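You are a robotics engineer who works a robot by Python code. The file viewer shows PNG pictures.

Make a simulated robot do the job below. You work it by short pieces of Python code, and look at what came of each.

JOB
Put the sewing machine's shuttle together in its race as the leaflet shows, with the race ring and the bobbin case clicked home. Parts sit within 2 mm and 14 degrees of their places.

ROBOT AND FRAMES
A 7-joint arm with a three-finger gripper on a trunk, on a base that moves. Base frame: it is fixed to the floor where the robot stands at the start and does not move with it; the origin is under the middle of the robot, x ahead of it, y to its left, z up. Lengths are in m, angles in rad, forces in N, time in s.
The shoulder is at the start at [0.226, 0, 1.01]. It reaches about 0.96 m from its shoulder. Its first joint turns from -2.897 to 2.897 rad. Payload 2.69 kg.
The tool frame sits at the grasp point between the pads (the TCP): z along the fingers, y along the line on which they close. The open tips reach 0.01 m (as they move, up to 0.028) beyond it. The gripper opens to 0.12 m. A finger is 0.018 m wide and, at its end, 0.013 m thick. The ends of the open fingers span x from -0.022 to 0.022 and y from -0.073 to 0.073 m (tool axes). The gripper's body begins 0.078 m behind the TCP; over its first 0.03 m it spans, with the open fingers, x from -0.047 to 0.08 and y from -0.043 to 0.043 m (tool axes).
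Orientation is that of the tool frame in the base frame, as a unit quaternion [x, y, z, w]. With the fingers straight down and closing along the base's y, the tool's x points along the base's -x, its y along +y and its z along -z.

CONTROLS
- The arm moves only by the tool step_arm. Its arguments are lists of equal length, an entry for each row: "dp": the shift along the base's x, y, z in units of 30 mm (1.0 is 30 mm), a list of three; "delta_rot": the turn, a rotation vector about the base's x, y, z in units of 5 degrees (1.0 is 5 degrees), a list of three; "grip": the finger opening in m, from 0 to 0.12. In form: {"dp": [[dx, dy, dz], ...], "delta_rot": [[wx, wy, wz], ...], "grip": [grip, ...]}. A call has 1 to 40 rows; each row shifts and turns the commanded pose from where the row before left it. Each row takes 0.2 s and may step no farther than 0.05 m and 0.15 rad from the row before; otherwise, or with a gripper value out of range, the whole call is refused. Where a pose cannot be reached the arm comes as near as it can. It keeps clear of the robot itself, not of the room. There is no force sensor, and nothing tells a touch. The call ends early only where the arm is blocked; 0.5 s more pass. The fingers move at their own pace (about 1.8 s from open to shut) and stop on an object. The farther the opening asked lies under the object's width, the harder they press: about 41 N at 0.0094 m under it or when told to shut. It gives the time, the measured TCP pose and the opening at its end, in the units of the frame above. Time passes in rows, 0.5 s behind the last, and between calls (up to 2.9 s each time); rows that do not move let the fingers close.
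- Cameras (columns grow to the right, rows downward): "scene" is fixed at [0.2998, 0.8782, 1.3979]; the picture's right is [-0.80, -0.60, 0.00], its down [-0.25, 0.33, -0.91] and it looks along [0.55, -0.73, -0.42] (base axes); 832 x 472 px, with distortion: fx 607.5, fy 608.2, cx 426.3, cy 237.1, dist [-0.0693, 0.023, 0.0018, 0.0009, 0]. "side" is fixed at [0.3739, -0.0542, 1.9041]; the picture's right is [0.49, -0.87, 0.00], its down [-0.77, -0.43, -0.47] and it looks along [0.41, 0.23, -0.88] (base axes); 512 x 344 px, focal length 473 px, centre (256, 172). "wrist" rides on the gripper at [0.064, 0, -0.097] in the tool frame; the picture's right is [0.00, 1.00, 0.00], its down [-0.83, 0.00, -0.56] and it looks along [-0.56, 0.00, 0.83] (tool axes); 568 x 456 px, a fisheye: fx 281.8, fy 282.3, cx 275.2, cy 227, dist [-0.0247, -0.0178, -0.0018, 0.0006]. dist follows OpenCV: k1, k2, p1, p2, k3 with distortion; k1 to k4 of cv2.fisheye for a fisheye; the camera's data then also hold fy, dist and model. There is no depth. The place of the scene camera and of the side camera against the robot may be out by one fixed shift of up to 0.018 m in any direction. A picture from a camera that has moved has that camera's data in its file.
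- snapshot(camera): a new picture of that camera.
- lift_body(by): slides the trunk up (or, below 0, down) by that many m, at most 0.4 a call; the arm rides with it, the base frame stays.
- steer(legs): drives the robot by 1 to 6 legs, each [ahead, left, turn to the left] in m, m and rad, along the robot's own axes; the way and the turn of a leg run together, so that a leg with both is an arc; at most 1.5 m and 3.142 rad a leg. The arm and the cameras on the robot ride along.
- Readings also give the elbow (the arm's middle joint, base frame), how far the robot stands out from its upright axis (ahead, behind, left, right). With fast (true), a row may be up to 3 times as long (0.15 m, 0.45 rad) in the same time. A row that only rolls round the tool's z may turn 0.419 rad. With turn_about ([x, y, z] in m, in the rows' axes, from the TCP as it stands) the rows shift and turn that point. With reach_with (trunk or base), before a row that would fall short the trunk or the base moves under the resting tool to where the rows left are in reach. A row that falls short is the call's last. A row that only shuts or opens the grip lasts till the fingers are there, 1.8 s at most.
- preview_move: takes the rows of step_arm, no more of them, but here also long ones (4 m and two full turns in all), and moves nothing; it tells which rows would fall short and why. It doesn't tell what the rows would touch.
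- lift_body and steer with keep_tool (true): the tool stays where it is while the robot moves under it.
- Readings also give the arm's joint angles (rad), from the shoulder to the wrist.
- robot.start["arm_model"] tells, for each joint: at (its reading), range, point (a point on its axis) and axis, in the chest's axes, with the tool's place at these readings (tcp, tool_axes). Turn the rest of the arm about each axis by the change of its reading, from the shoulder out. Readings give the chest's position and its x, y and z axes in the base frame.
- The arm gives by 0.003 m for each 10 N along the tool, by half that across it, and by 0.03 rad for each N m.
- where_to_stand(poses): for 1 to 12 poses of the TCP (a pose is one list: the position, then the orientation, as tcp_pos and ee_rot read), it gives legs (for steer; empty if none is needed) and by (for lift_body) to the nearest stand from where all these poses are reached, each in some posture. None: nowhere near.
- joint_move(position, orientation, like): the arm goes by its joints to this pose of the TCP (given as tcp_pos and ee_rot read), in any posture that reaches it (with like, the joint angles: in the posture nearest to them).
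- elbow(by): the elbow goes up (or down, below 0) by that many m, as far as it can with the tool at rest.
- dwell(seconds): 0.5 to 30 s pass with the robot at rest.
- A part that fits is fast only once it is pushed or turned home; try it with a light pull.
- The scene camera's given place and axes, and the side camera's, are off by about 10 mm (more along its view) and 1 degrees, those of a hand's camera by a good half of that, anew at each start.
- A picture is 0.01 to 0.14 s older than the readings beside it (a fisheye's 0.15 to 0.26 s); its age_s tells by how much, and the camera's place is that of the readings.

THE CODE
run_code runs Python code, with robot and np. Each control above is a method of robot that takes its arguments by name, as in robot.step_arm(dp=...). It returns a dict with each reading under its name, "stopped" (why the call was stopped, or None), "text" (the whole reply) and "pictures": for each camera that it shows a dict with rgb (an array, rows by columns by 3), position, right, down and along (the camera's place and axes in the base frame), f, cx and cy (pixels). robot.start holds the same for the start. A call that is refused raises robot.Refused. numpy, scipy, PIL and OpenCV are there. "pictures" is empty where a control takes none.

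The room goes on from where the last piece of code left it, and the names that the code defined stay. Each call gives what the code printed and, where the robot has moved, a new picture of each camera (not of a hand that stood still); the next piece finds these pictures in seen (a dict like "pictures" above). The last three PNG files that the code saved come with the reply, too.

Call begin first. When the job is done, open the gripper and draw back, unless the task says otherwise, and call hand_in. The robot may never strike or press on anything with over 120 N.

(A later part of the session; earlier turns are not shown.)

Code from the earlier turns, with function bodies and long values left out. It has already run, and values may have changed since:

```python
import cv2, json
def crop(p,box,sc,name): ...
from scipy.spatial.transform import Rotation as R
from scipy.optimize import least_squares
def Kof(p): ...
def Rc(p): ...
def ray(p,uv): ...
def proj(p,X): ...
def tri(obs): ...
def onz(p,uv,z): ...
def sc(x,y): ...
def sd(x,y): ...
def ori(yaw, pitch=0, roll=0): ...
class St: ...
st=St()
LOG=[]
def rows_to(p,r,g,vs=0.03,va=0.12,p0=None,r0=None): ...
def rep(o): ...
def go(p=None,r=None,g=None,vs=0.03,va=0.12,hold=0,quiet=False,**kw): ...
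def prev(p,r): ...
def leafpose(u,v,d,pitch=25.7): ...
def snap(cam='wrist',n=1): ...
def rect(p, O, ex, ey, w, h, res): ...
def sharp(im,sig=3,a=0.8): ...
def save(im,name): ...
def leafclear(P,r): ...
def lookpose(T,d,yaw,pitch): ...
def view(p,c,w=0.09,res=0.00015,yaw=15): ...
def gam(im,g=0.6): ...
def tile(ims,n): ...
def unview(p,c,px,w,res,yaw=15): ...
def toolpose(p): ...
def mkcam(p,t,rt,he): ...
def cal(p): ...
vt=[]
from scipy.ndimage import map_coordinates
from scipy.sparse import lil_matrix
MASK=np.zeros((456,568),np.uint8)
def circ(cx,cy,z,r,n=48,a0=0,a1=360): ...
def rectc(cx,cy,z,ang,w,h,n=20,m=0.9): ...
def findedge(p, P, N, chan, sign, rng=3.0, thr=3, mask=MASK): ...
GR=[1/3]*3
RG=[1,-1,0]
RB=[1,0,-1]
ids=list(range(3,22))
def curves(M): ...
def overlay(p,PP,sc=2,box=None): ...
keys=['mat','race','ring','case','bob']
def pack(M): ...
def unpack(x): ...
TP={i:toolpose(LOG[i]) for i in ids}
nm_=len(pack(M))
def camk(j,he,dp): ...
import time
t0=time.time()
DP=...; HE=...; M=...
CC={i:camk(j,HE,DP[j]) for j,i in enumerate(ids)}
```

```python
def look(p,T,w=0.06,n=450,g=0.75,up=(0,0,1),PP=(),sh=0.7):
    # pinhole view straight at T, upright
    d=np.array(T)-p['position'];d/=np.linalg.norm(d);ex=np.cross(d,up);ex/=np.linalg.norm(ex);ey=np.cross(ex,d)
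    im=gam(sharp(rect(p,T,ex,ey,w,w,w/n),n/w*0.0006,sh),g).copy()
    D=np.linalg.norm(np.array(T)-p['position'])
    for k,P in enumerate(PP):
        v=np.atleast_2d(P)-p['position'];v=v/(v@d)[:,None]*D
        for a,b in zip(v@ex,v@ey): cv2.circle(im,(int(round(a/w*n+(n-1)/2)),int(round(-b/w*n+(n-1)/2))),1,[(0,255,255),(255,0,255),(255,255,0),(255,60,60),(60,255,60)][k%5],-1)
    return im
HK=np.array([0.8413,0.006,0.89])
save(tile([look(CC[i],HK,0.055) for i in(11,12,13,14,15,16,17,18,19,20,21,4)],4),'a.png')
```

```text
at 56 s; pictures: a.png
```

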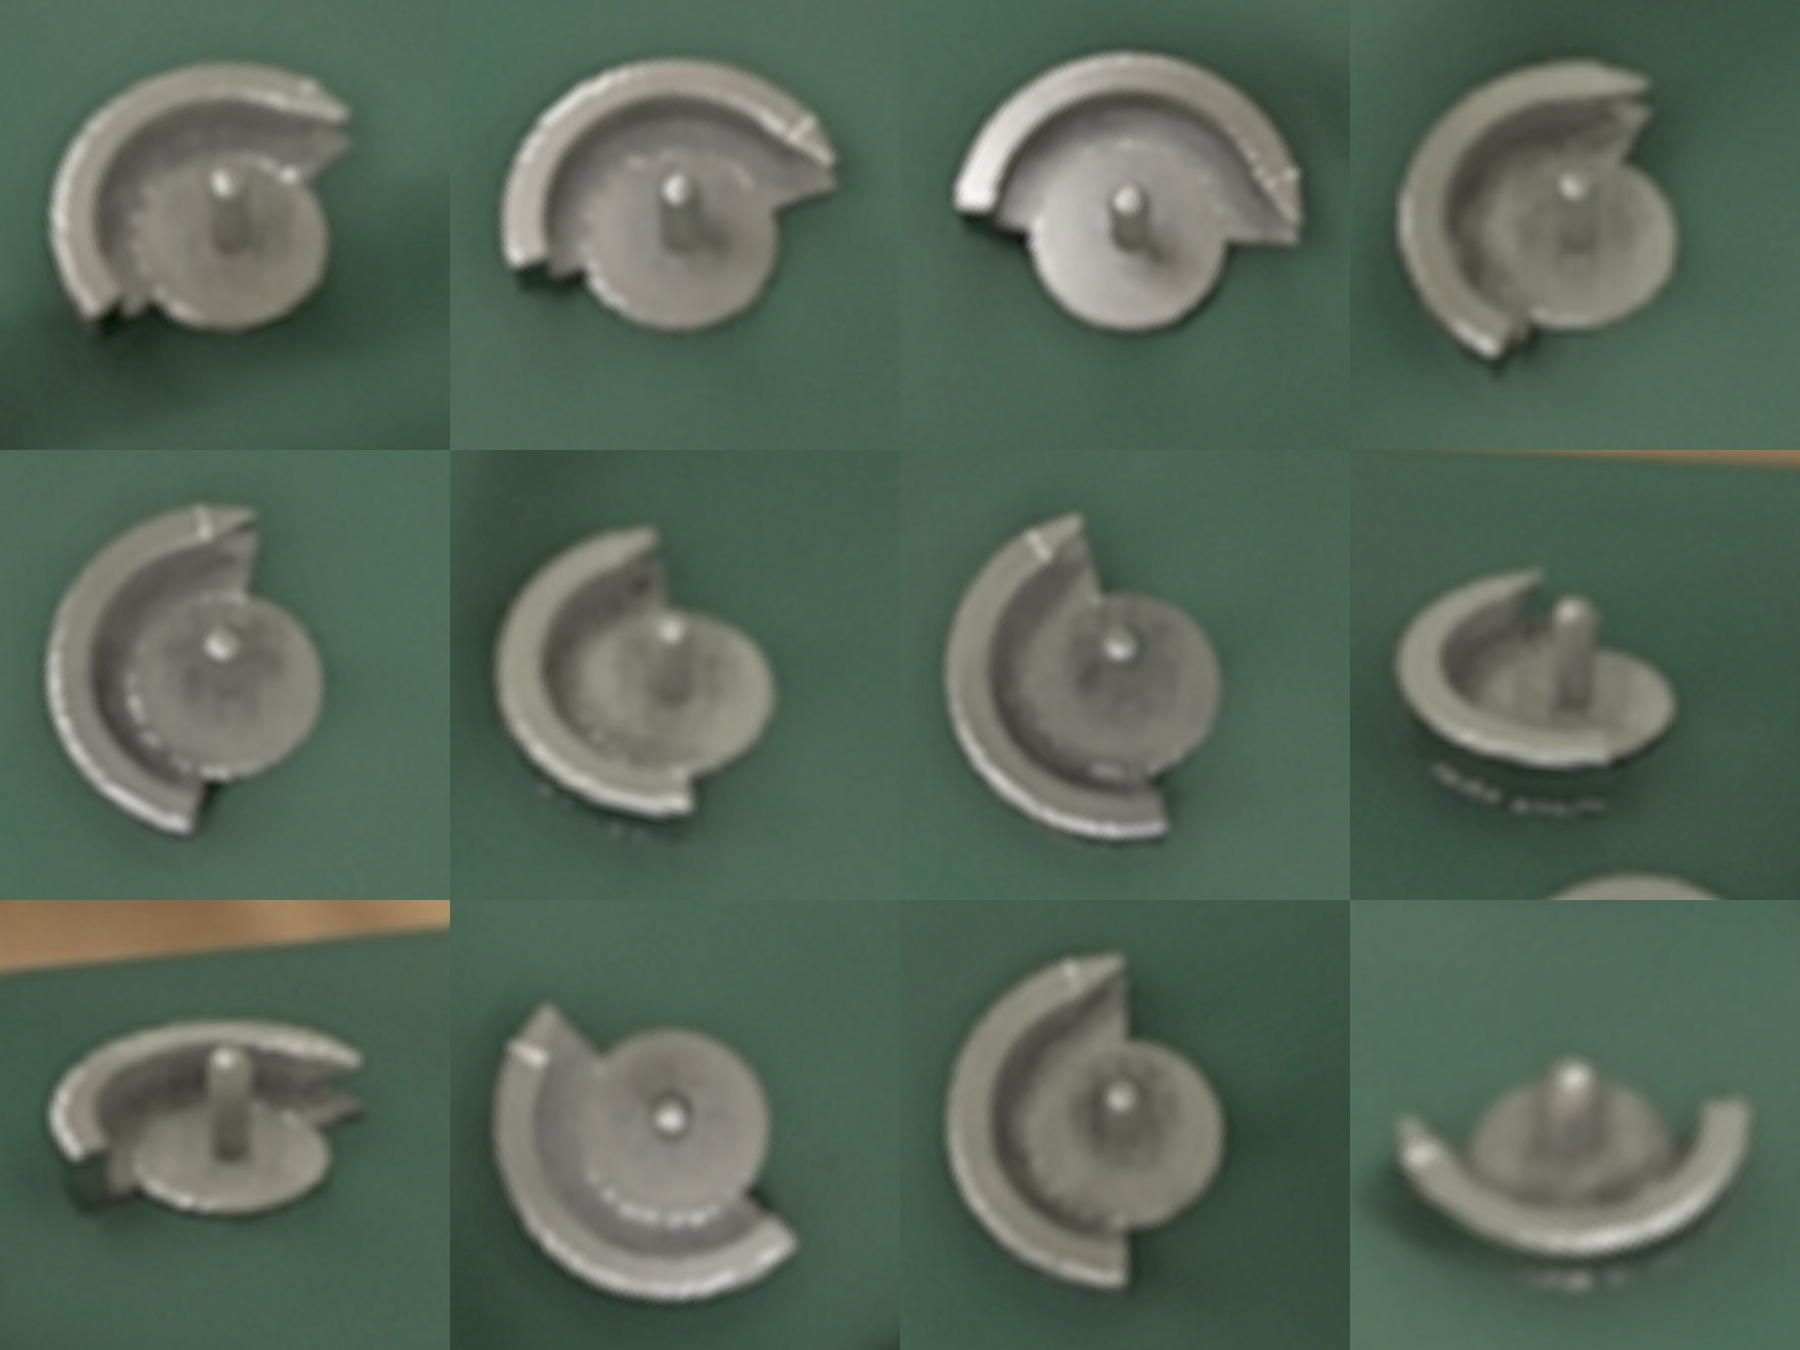

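```python
go([0.78,-0.03,1.0],ori(105));go([0.80,-0.04,0.99],ori(53),hold=1)
GP={}
for g in (0.12,0.075,0.058,0.04,0.025,0.012,0.0):
    go(g=g,hold=2);GP[g]=(snap(n=2),snap('scene',n=3))
save(tile([cv2.resize(GP[g][0]['rgb'][100:400,120:420],None,fx=2,fy=2,interpolation=cv2.INTER_CUBIC) for g in (0.075,0.058,0.04,0.025,0.012,0.0)],3),'a.png')
save(tile([cv2.resize(GP[g][1]['rgb'][110:230,460:580],None,fx=4,fy=4,interpolation=cv2.INTER_CUBIC) for g in (0.12,0.075,0.058,0.025,0.012,0.0)],3),'b.png')
```

```text
t 59.6 tcp [ 0.7812 -0.0314  0.9996] err mm [ 1.2 -1.4 -0.4] rot err deg [-0.18  0.14 -0.21] grip 0.1201 stopped None
t 61.7 tcp [ 0.8007 -0.0414  0.9892] err mm [ 0.7 -1.4 -0.8] rot err deg [-0.1  -0.05 -0.28] grip 0.1201 stopped None
t 62.3 tcp [ 0.8006 -0.0414  0.9893] err mm [ 0.6 -1.4 -0.7] rot err deg [-0.1  -0.05 -0.28] grip 0.1201 stopped None
t 63.7 tcp [ 0.8006 -0.0413  0.9893] err mm [ 0.6 -1.3 -0.7] rot err deg [-0.1  -0.05 -0.28] grip 0.0753 stopped None
t 64.9 tcp [ 0.8006 -0.0413  0.9893] err mm [ 0.6 -1.3 -0.7] rot err deg [-0.1  -0.05 -0.28] grip 0.0584 stopped None
t 66.1 tcp [ 0.8006 -0.0413  0.9893] err mm [ 0.6 -1.3 -0.7] rot err deg [-0.1  -0.05 -0.28] grip 0.0405 stopped None
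t 67.3 tcp [ 0.8006 -0.0413  0.9893] err mm [ 0.6 -1.3 -0.7] rot err deg [-0.1  -0.05 -0.28] grip 0.0251 stopped None
t 68.5 tcp [ 0.8006 -0.0413  0.9893] err mm [ 0.6 -1.3 -0.7] rot err deg [-0.1  -0.05 -0.28] grip 0.0123 stopped None
t 69.5 tcp [ 0.8006 -0.0413  0.9893] err mm [ 0.6 -1.3 -0.7] rot err deg [-0.1  -0.05 -0.28] grip 0.0 stopped None
at 70 s; pictures: scene, wrist, side, a.png, b.png
```

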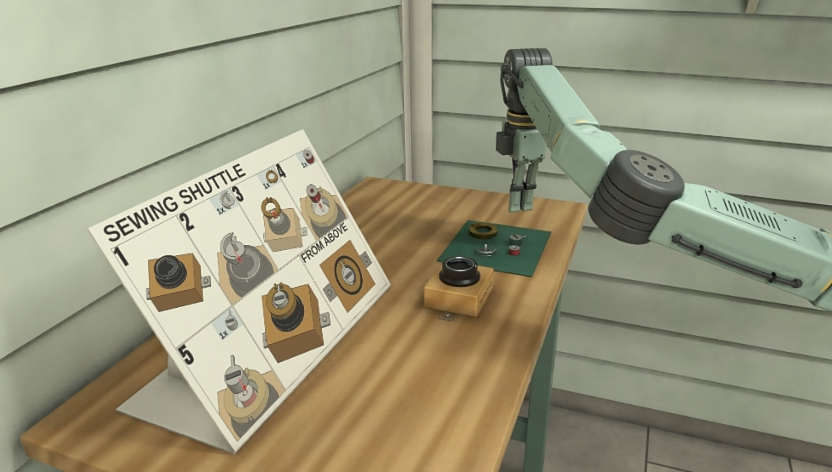

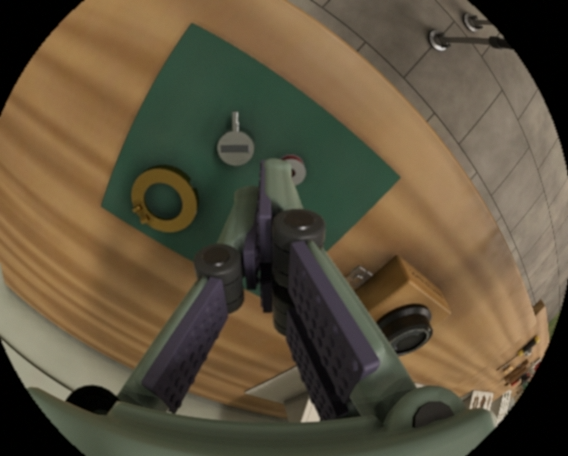

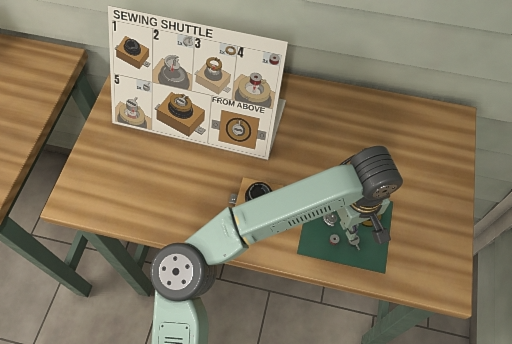

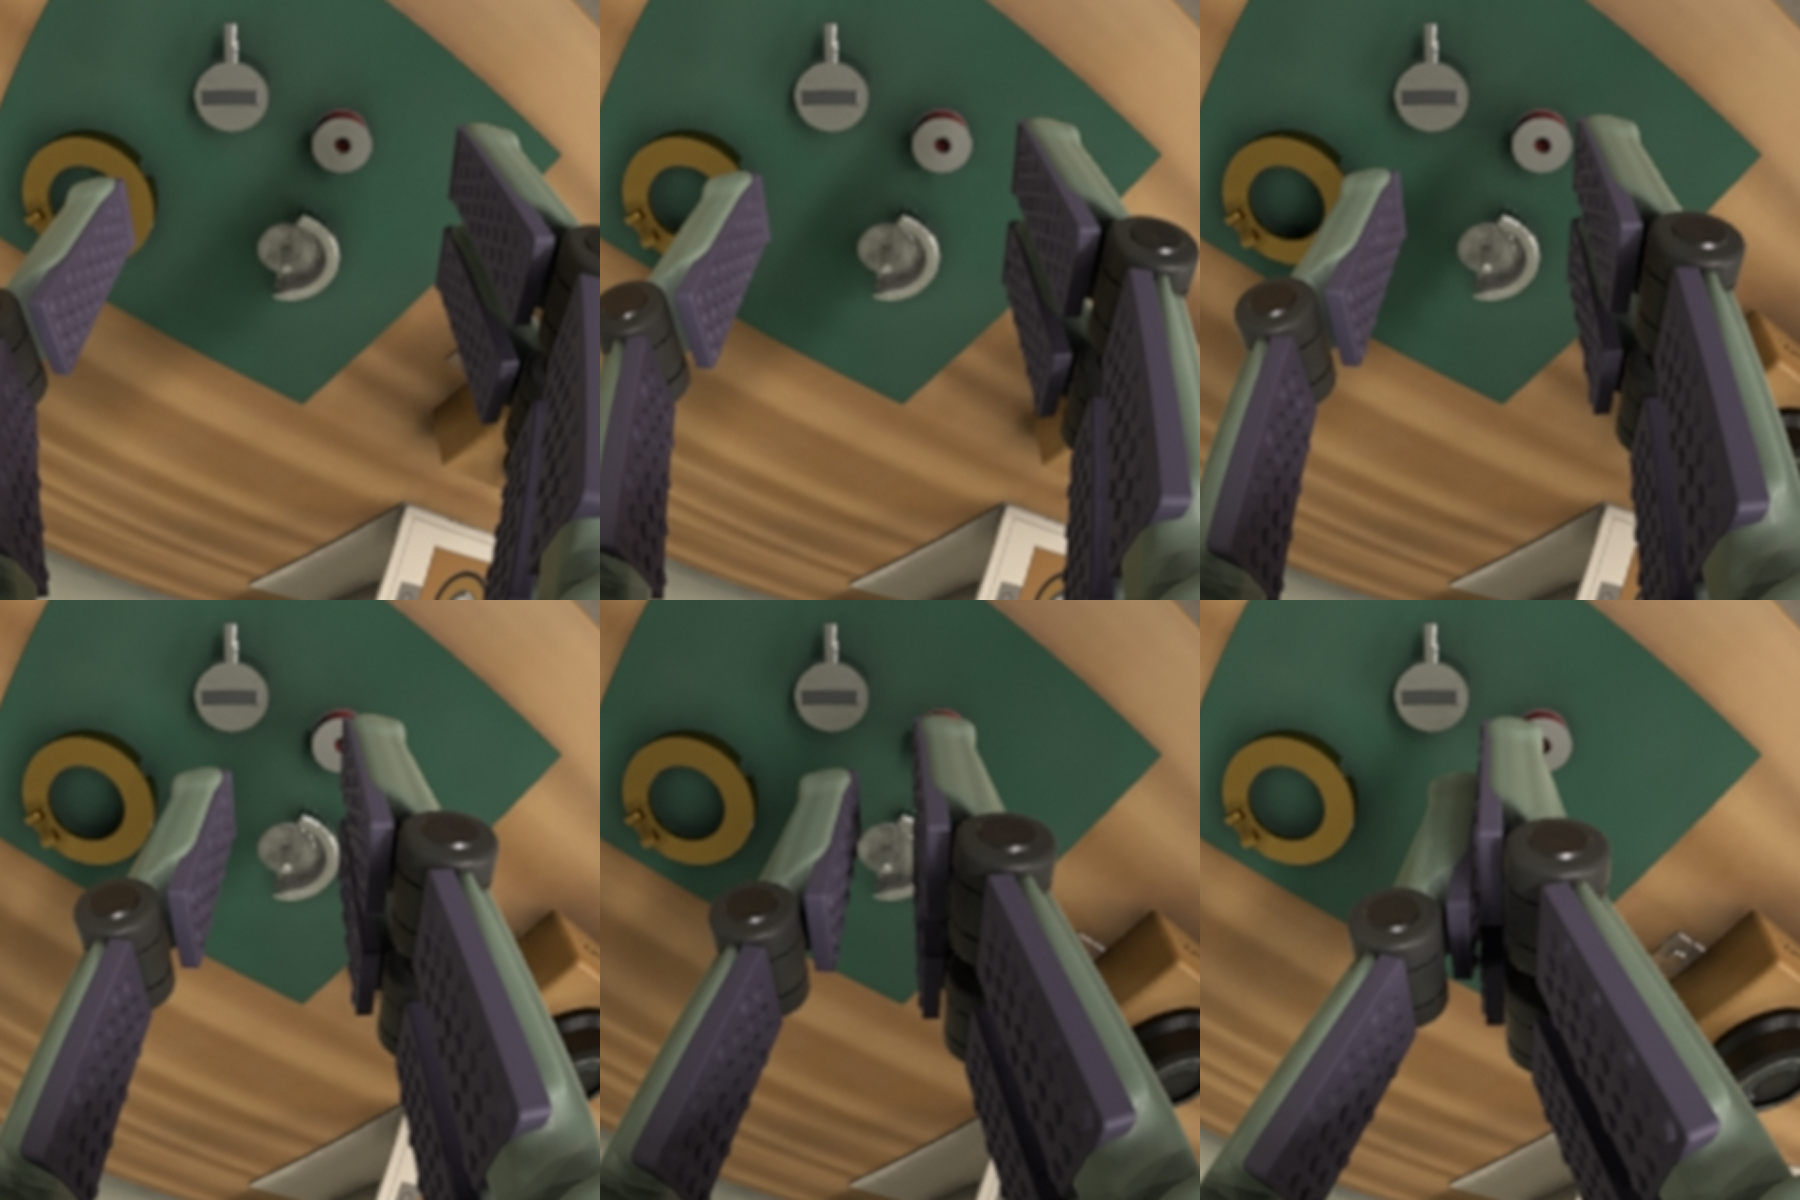

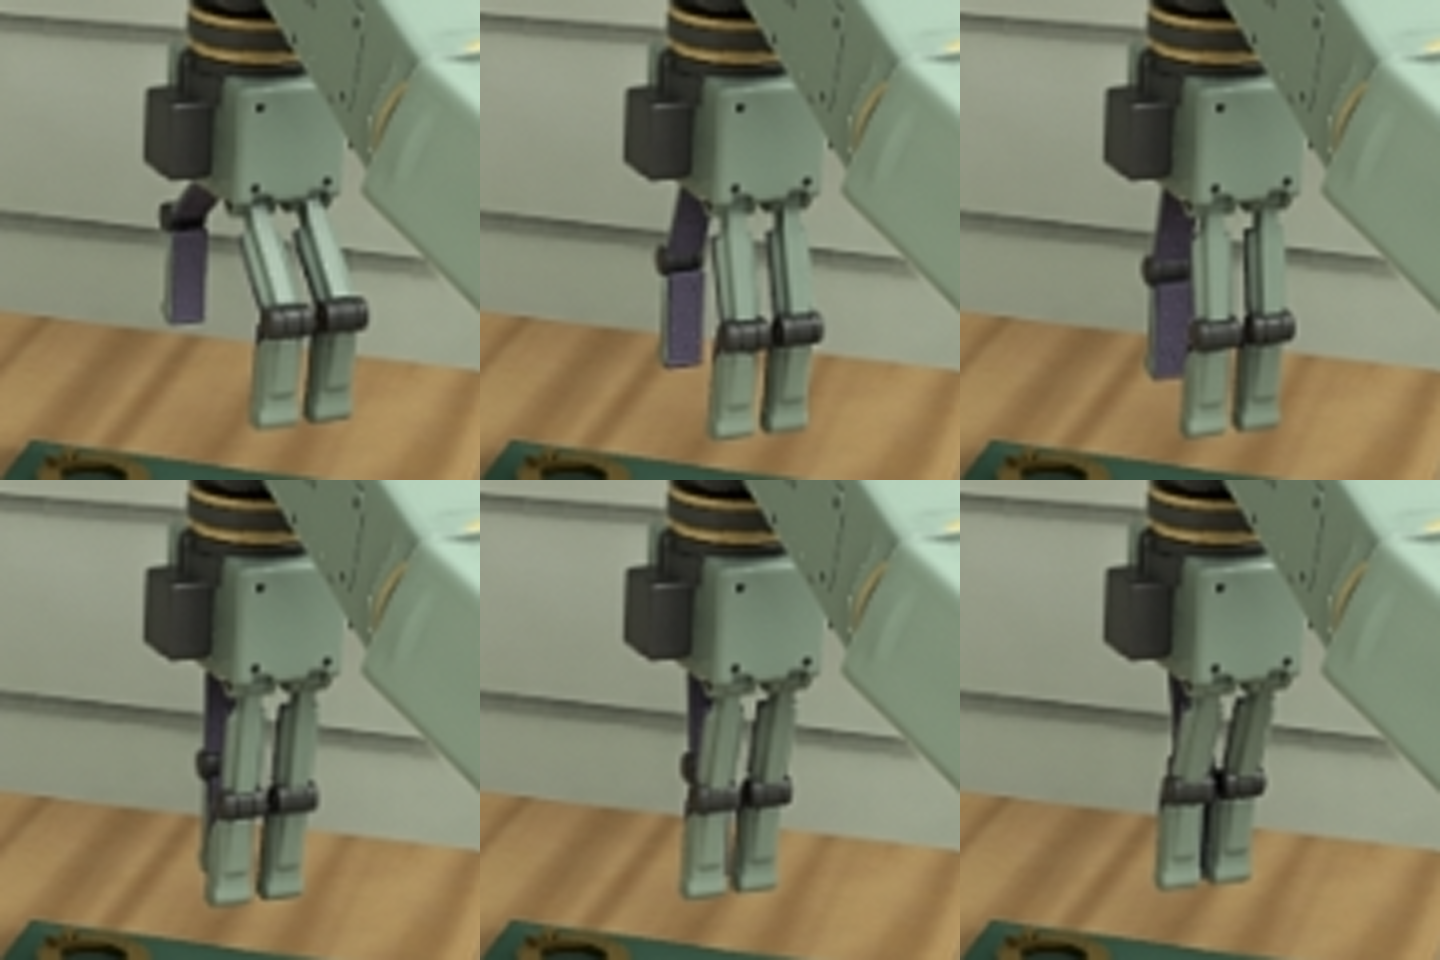

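```python
def toolcam(p): return mkcam(p,np.zeros(3),R.identity(),HE)
def gridrect(p,O,ex,ey,w,h,res,step=0.005,g=0.6):
    im=gam(rect(p,O,ex,ey,w,h,res),g).copy();ny,nx=im.shape[:2]
    ox,oy=np.dot(O,ex),np.dot(O,ey)
    for v in np.arange(np.ceil((ox-w/2)/step),(ox+w/2)/step):
        for u in np.arange(np.ceil((oy-h/2)/step),(oy+h/2)/step):
            x=int(round((v*step-ox)/res+(nx-1)/2));y=int(round(-(u*step-oy)/res+(ny-1)/2))
            cv2.circle(im,(x,y),2 if (v==0 or u==0) else 1,(255,255,0) if (v==0 or u==0) else (0,255,255),-1)
    return im
ims=[]
for sg in(-1,1):
    for g in(0.12,0.075,0.058,0.04):
        p=toolcam(GP[g][0]);ims.append(gridrect(p,[0,sg*p['grip']/2,0.005],[1,0,0],[0,0,-1],0.06,0.07,0.00015))
save(tile(ims,4),'a.png')
ims=[]
for xx in(0.009,0.022):
    for g in(0.058,0.025,0.012,0.0):
        p=toolcam(GP[g][0]);ims.append(gridrect(p,[xx,(-1 if xx<0.01 else 1)*p['grip']/2,0.01],[0,1,0],[0,0,-1],0.04,0.06,0.0001))
save(tile(ims,4),'b.png')
```

```text
at 70 s; pictures: a.png, b.png
```

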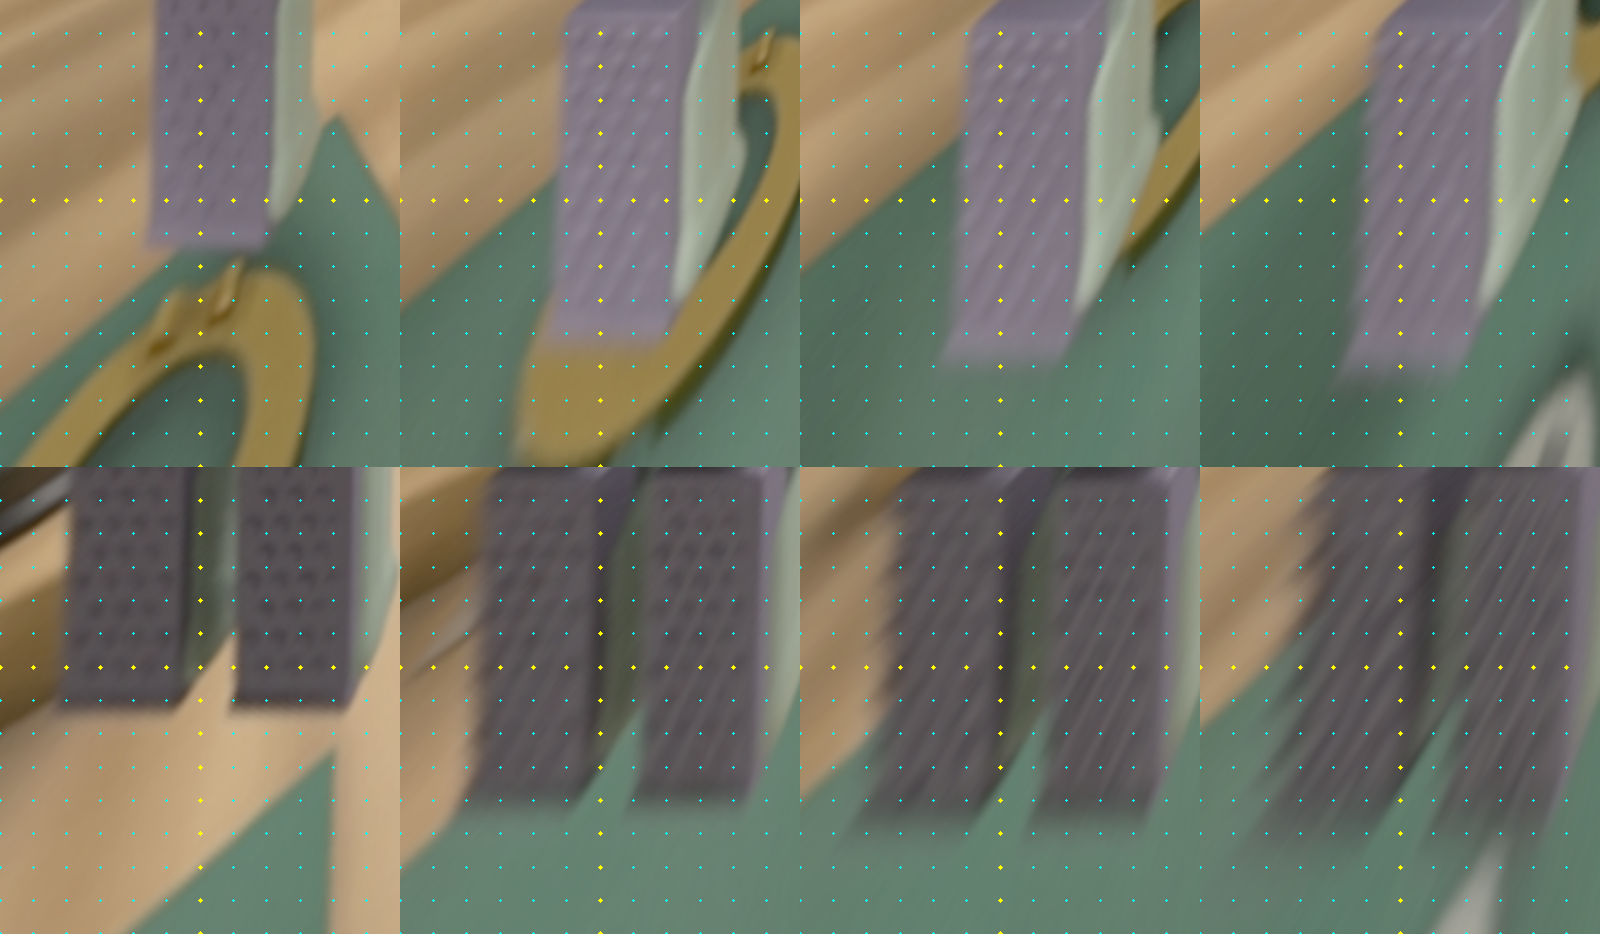

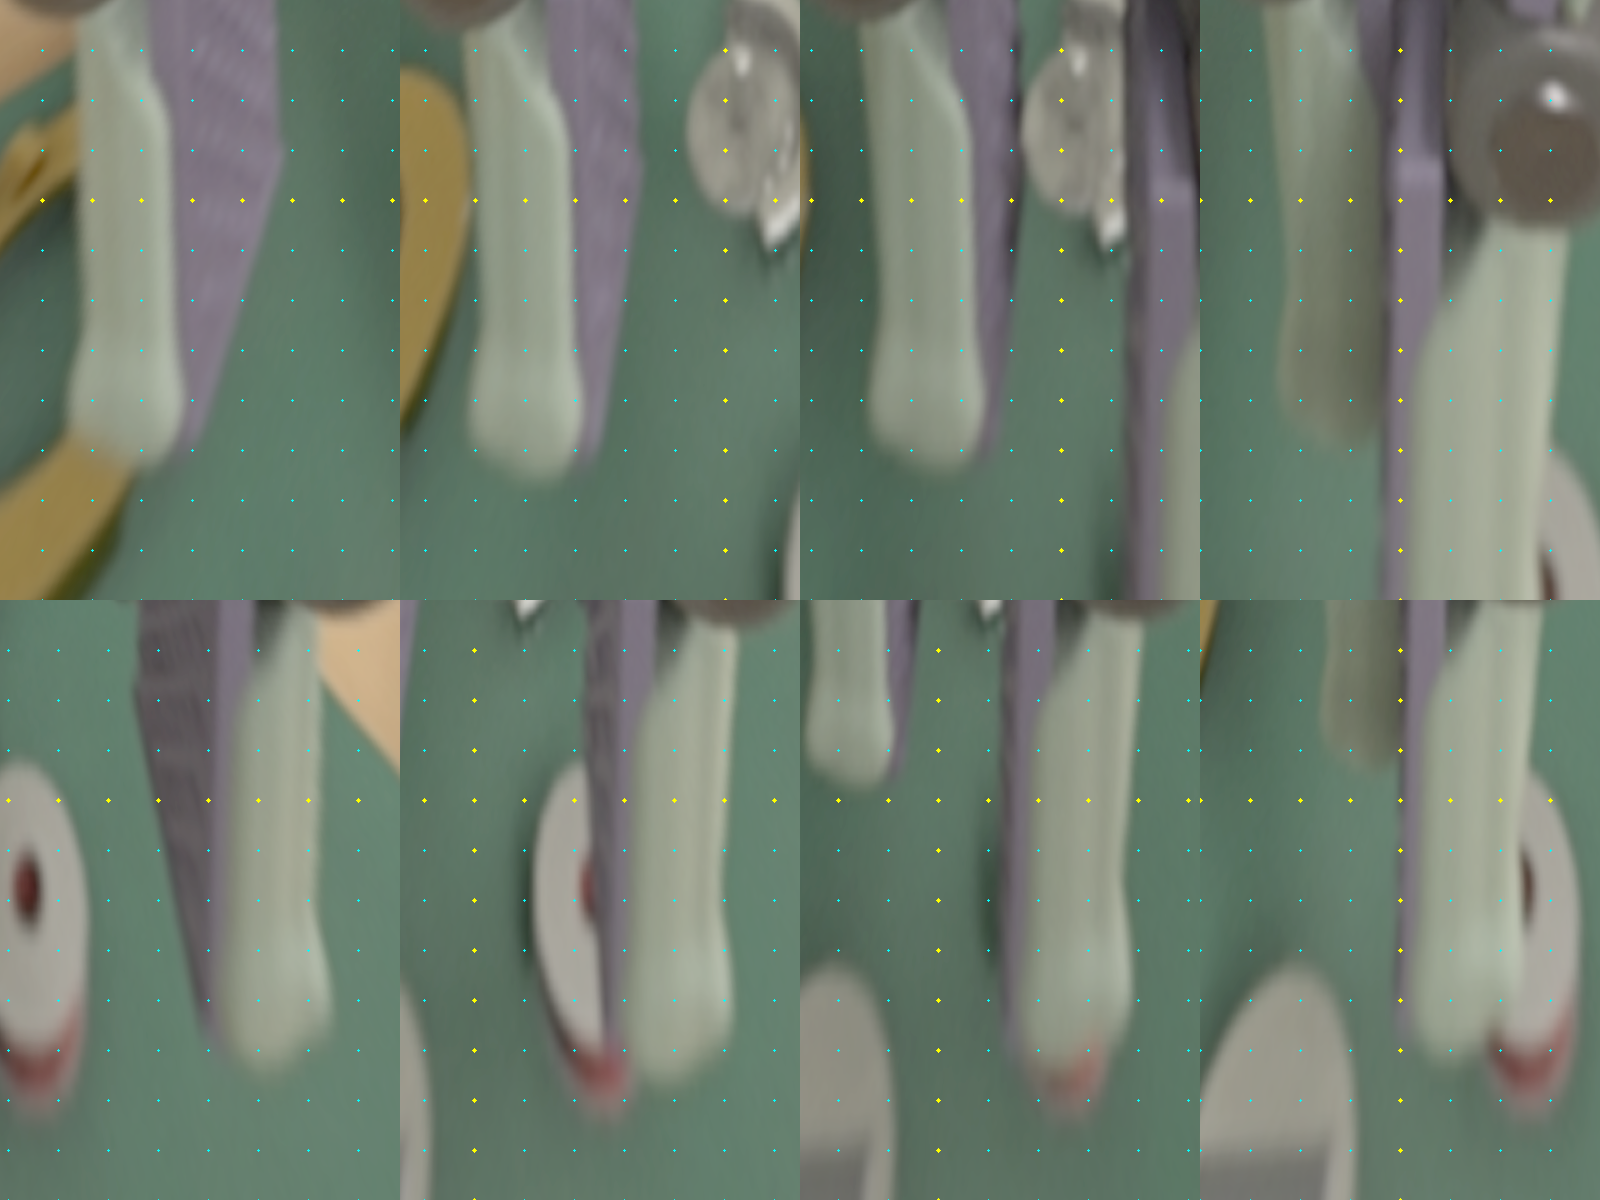

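```python
def fitcurves(cams,x0,cf,rngs=(3,2,1.5),mask=MASK,prior=None,verbose=True):
    x=np.array(x0,float)
    for rng in rngs:
        E=[[findedge(c,P,N,ch,sg,rng,th,mask) for (P,N,ch,sg,th) in cf(x)] for c in cams]
        def f(x):
            C=cf(x);o=[np.sum((proj(c,C[k][0])[ok]-q[ok])*n[ok],1)/0.3 for c,e in zip(cams,E) for k,(q,n,ok) in enumerate(e)]
            if prior is not None:o.append((x-np.array(x0))/np.array(prior))
            return np.concatenate(o)
        r=least_squares(f,x,loss='soft_l1',x_scale=1e-3);x=r.x
    if verbose: print('n',len(r.fun),'med px',round(np.median(np.abs(r.fun))*.3,2))
    return x
def cfh(x):
    cx,cy,zd,rd,zw,ro,ri=x
    return [circ(cx,cy,zd,rd,20,-120,10)+([1,0,0],-1,8),circ(cx,cy,zw,ro,24,60,200)+([1,0,0],-1,8),circ(cx,cy,zw,ri,24,60,200)+([1,0,0],1,4)]
hc=[CC[i] for i in range(11,22)]
xh=fitcurves(hc,[0.8408,0.006,0.886,0.012,0.892,0.021,0.016],cfh);print(xh)
def unlook(p,T,px,w,n=450):
    d=np.array(T)-p['position'];d/=np.linalg.norm(d);ex=np.cross(d,(0,0,1));ex/=np.linalg.norm(ex);ey=np.cross(ex,d)
    return proj(p,np.array(T)+(px[0]-(n-1)/2)*w/n*ex-(px[1]-(n-1)/2)*w/n*ey)
def tril(T,w,ob,n=450): return tri([(CC[i],unlook(CC[i],T,(x%n,y%n),w,n)) for i,x,y in ob])
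for nm,ob in dict(tip=[(18,1573,602),(19,229,1050),(20,672,1119),(4,1574,1066),(16,673,626)],point=[(11,349,113),(14,1648,82),(15,254,514),(18,1543,574),(19,362,1060),(16,657,531)],
  floorA=[(11,351,140),(12,835,184),(13,1300,241),(14,1650,108),(19,361,1110)],endB=[(11,92,319),(12,511,267),(13,957,209),(15,189,832),(20,797,1244),(21,1126,1286)],
  notchA=[(11,305,183),(12,777,210),(13,1227,243),(14,1621,162),(20,602,1056)],notchB=[(12,585,265),(13,1030,235),(11,153,295),(20,745,1198)]).items():
    X,e=tril(HK,0.055,ob);d=X[:2]-xh[:2];print(nm,X,'r',np.hypot(*d).round(4),'ang',np.degrees(np.arctan2(d[1],d[0])).round(1),np.abs(e).max())
RC=np.array(M['race'][:3])
save(tile([look(CC[i],RC-[0,0,0.003],0.075,g=0.55) for i in(3,4,5,6,7,8,9,10)],4),'a.png')
save(tile([look(CC[i],HK,0.055,PP=[c[0] for c in cfh(xh)]) for i in(13,15,18,19)]+[look(CC[i],RC,0.09,g=0.55) for i in(19,18,21,20)],4),'b.png')
```

```text
n 748 med px 0.16
[0.8416 0.0065 0.8857 0.0123 0.8926 0.0212 0.0163]
tip [0.8413 0.0062 0.9002] r 0.0004 ang -143.0 0.9
point [0.8584 0.0183 0.8925] r 0.0206 ang 35.3 0.5
floorA [0.8591 0.019  0.885 ] r 0.0215 ang 35.6 0.8
endB [ 0.8244 -0.0056  0.8919] r 0.021 ang -144.9 0.4
notchA [0.8523 0.0132 0.8854] r 0.0126 ang 32.4 0.5
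notchB [ 0.8317 -0.0009  0.8859] r 0.0124 ang -143.4 1.1
at 70 s; pictures: a.png, b.png
```

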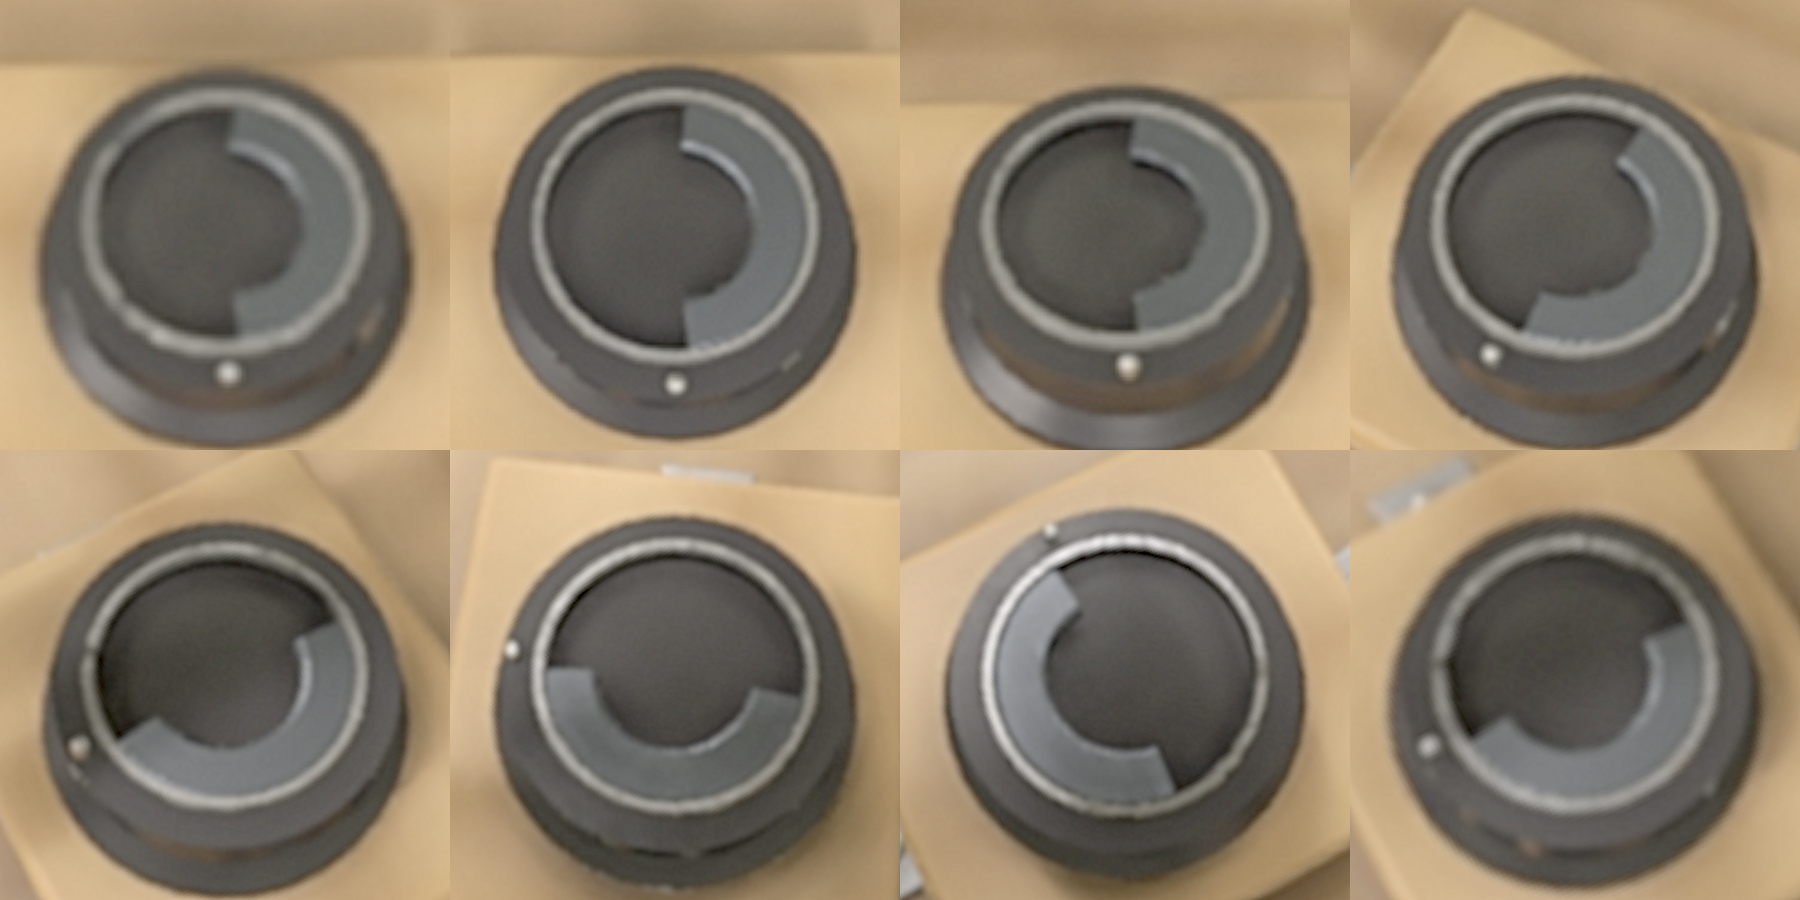

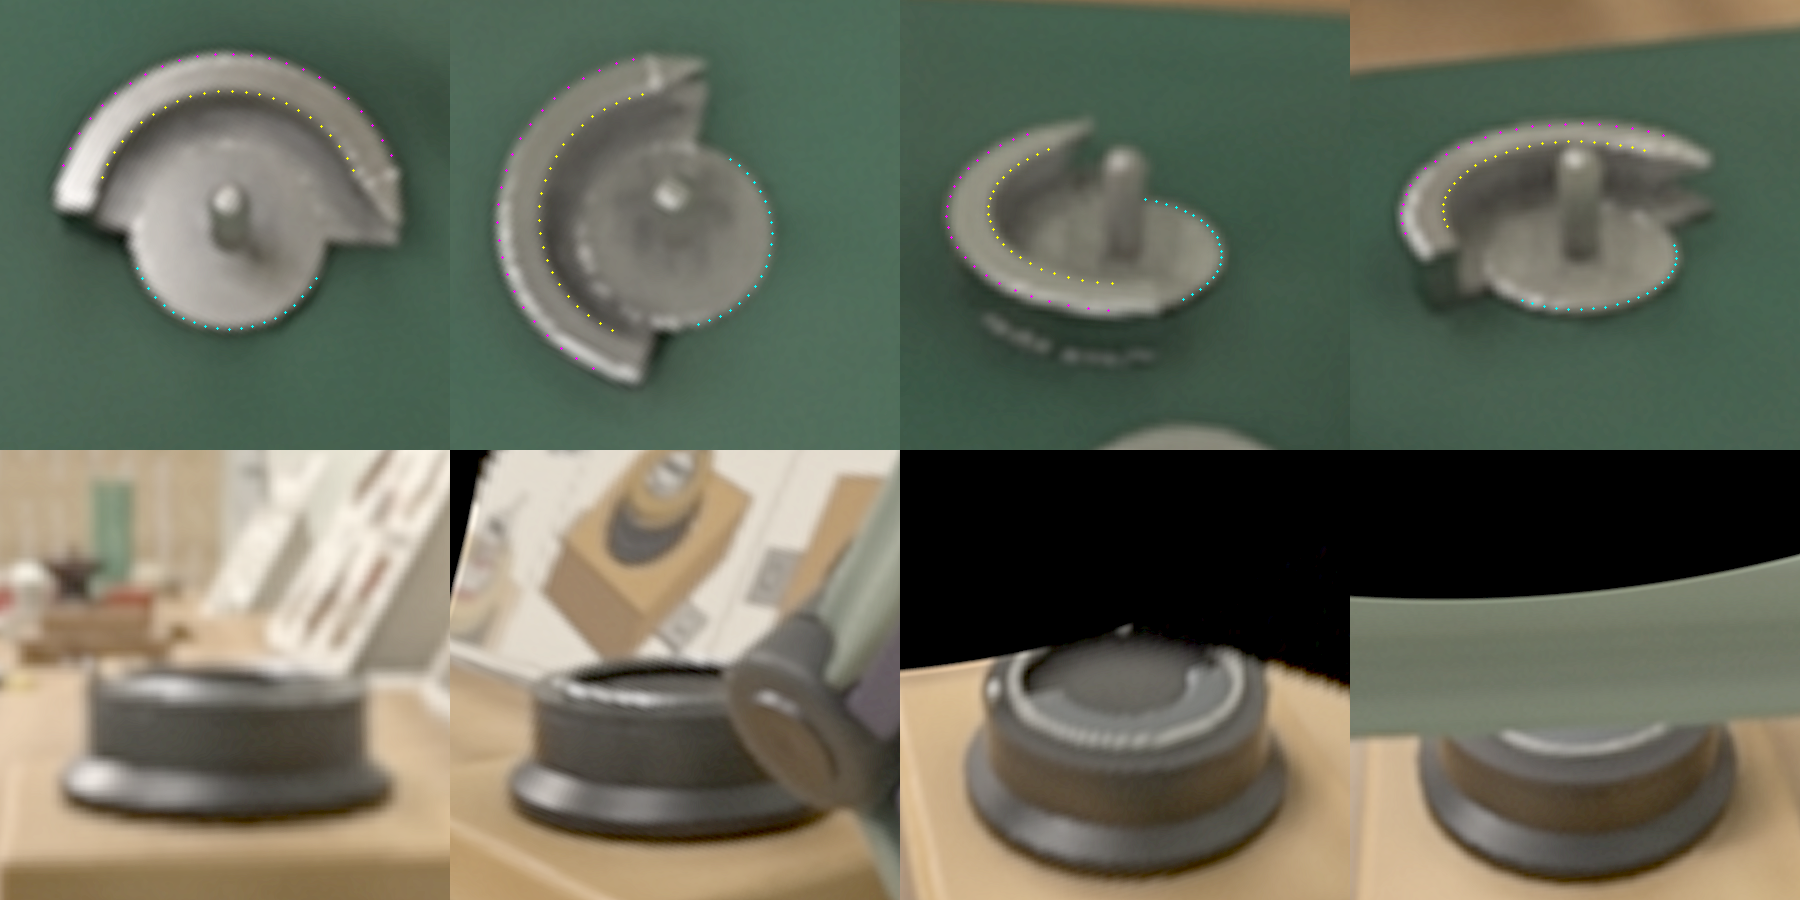

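```python
T=RC-[0,0,0.003]
for nm,ob in dict(pin=[(3,229,373),(4,676,384),(5,1128,365),(6,1491,354),(7,80,746),(8,512,649),(9,1050,530),(10,1429,746)],
 dFarIn=[(4,682,148),(5,1131,157),(6,1618,162),(7,297,637),(8,755,688),(9,1157,747)],dFarOut=[(4,685,106),(5,1135,120),(6,1641,129),(7,338,623),(8,801,697),(9,1175,791)],
 dNearIn=[(4,685,300),(5,1135,293),(6,1540,292),(7,158,717),(8,591,668),(9,1080,607)],dNearOut=[(4,688,346),(5,1138,332),(6,1523,332),(7,118,742),(8,549,668),(9,1060,570)]).items():
    X,e=tril(T,0.075,ob);d=X[:2]-RC[:2];print(nm,X,'r',np.hypot(*d).round(4),'ang',np.degrees(np.arctan2(d[1],d[0])).round(1),np.abs(e).max())
rc=[CC[i] for i in range(3,11)]
print('bright out/in',fitcurves(rc,[*RC,0.0235,RC[2],0.0215],lambda x:[circ(*x[:4])+(GR,-1,8),circ(x[0],x[1],x[4],x[5],24,30,180)+(GR,1,8)]))
print('driver in',fitcurves(rc,[0.9445,0.0135],lambda x:[circ(RC[0],RC[1],x[0],x[1],24,-150,0)+(GR,1,3)]))
print('flange',fitcurves(rc,[*RC[:2],0.922,0.035],lambda x:[circ(*x)+(RB,1,10)],rngs=(4,3,2)))
RG_=np.array(M['ring'][:3])
save(tile([look(CC[i],RG_,0.075,g=0.55) for i in(11,13,14,15,16,17,18,19)],4),'a.png')
CS=np.array(M['case'][:3])
save(tile([look(CC[i],CS,0.06,g=0.55) for i in(11,13,14,15,16,17,18,19)],4),'b.png')
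```

```text
pin [0.7638 0.1655 0.9465] r 0.0268 ang -163.8 0.5
dFarIn [0.8026 0.1756 0.9438] r 0.0134 ang 11.3 0.8
dFarOut [0.8102 0.177  0.9438] r 0.0211 ang 10.9 0.5
dNearIn [0.7769 0.168  0.9443] r 0.0136 ang -158.1 0.7
dNearOut [0.7701 0.1655 0.9442] r 0.0208 ang -158.8 0.9
n 576 med px 0.19
bright out/in [0.7895 0.1731 0.9456 0.0234 0.9454 0.0214]
n 184 med px 0.34
driver in [0.9433 0.013 ]
n 268 med px 0.22
flange [0.7896 0.173  0.9249 0.0339]
at 70 s; pictures: a.png, b.png
```

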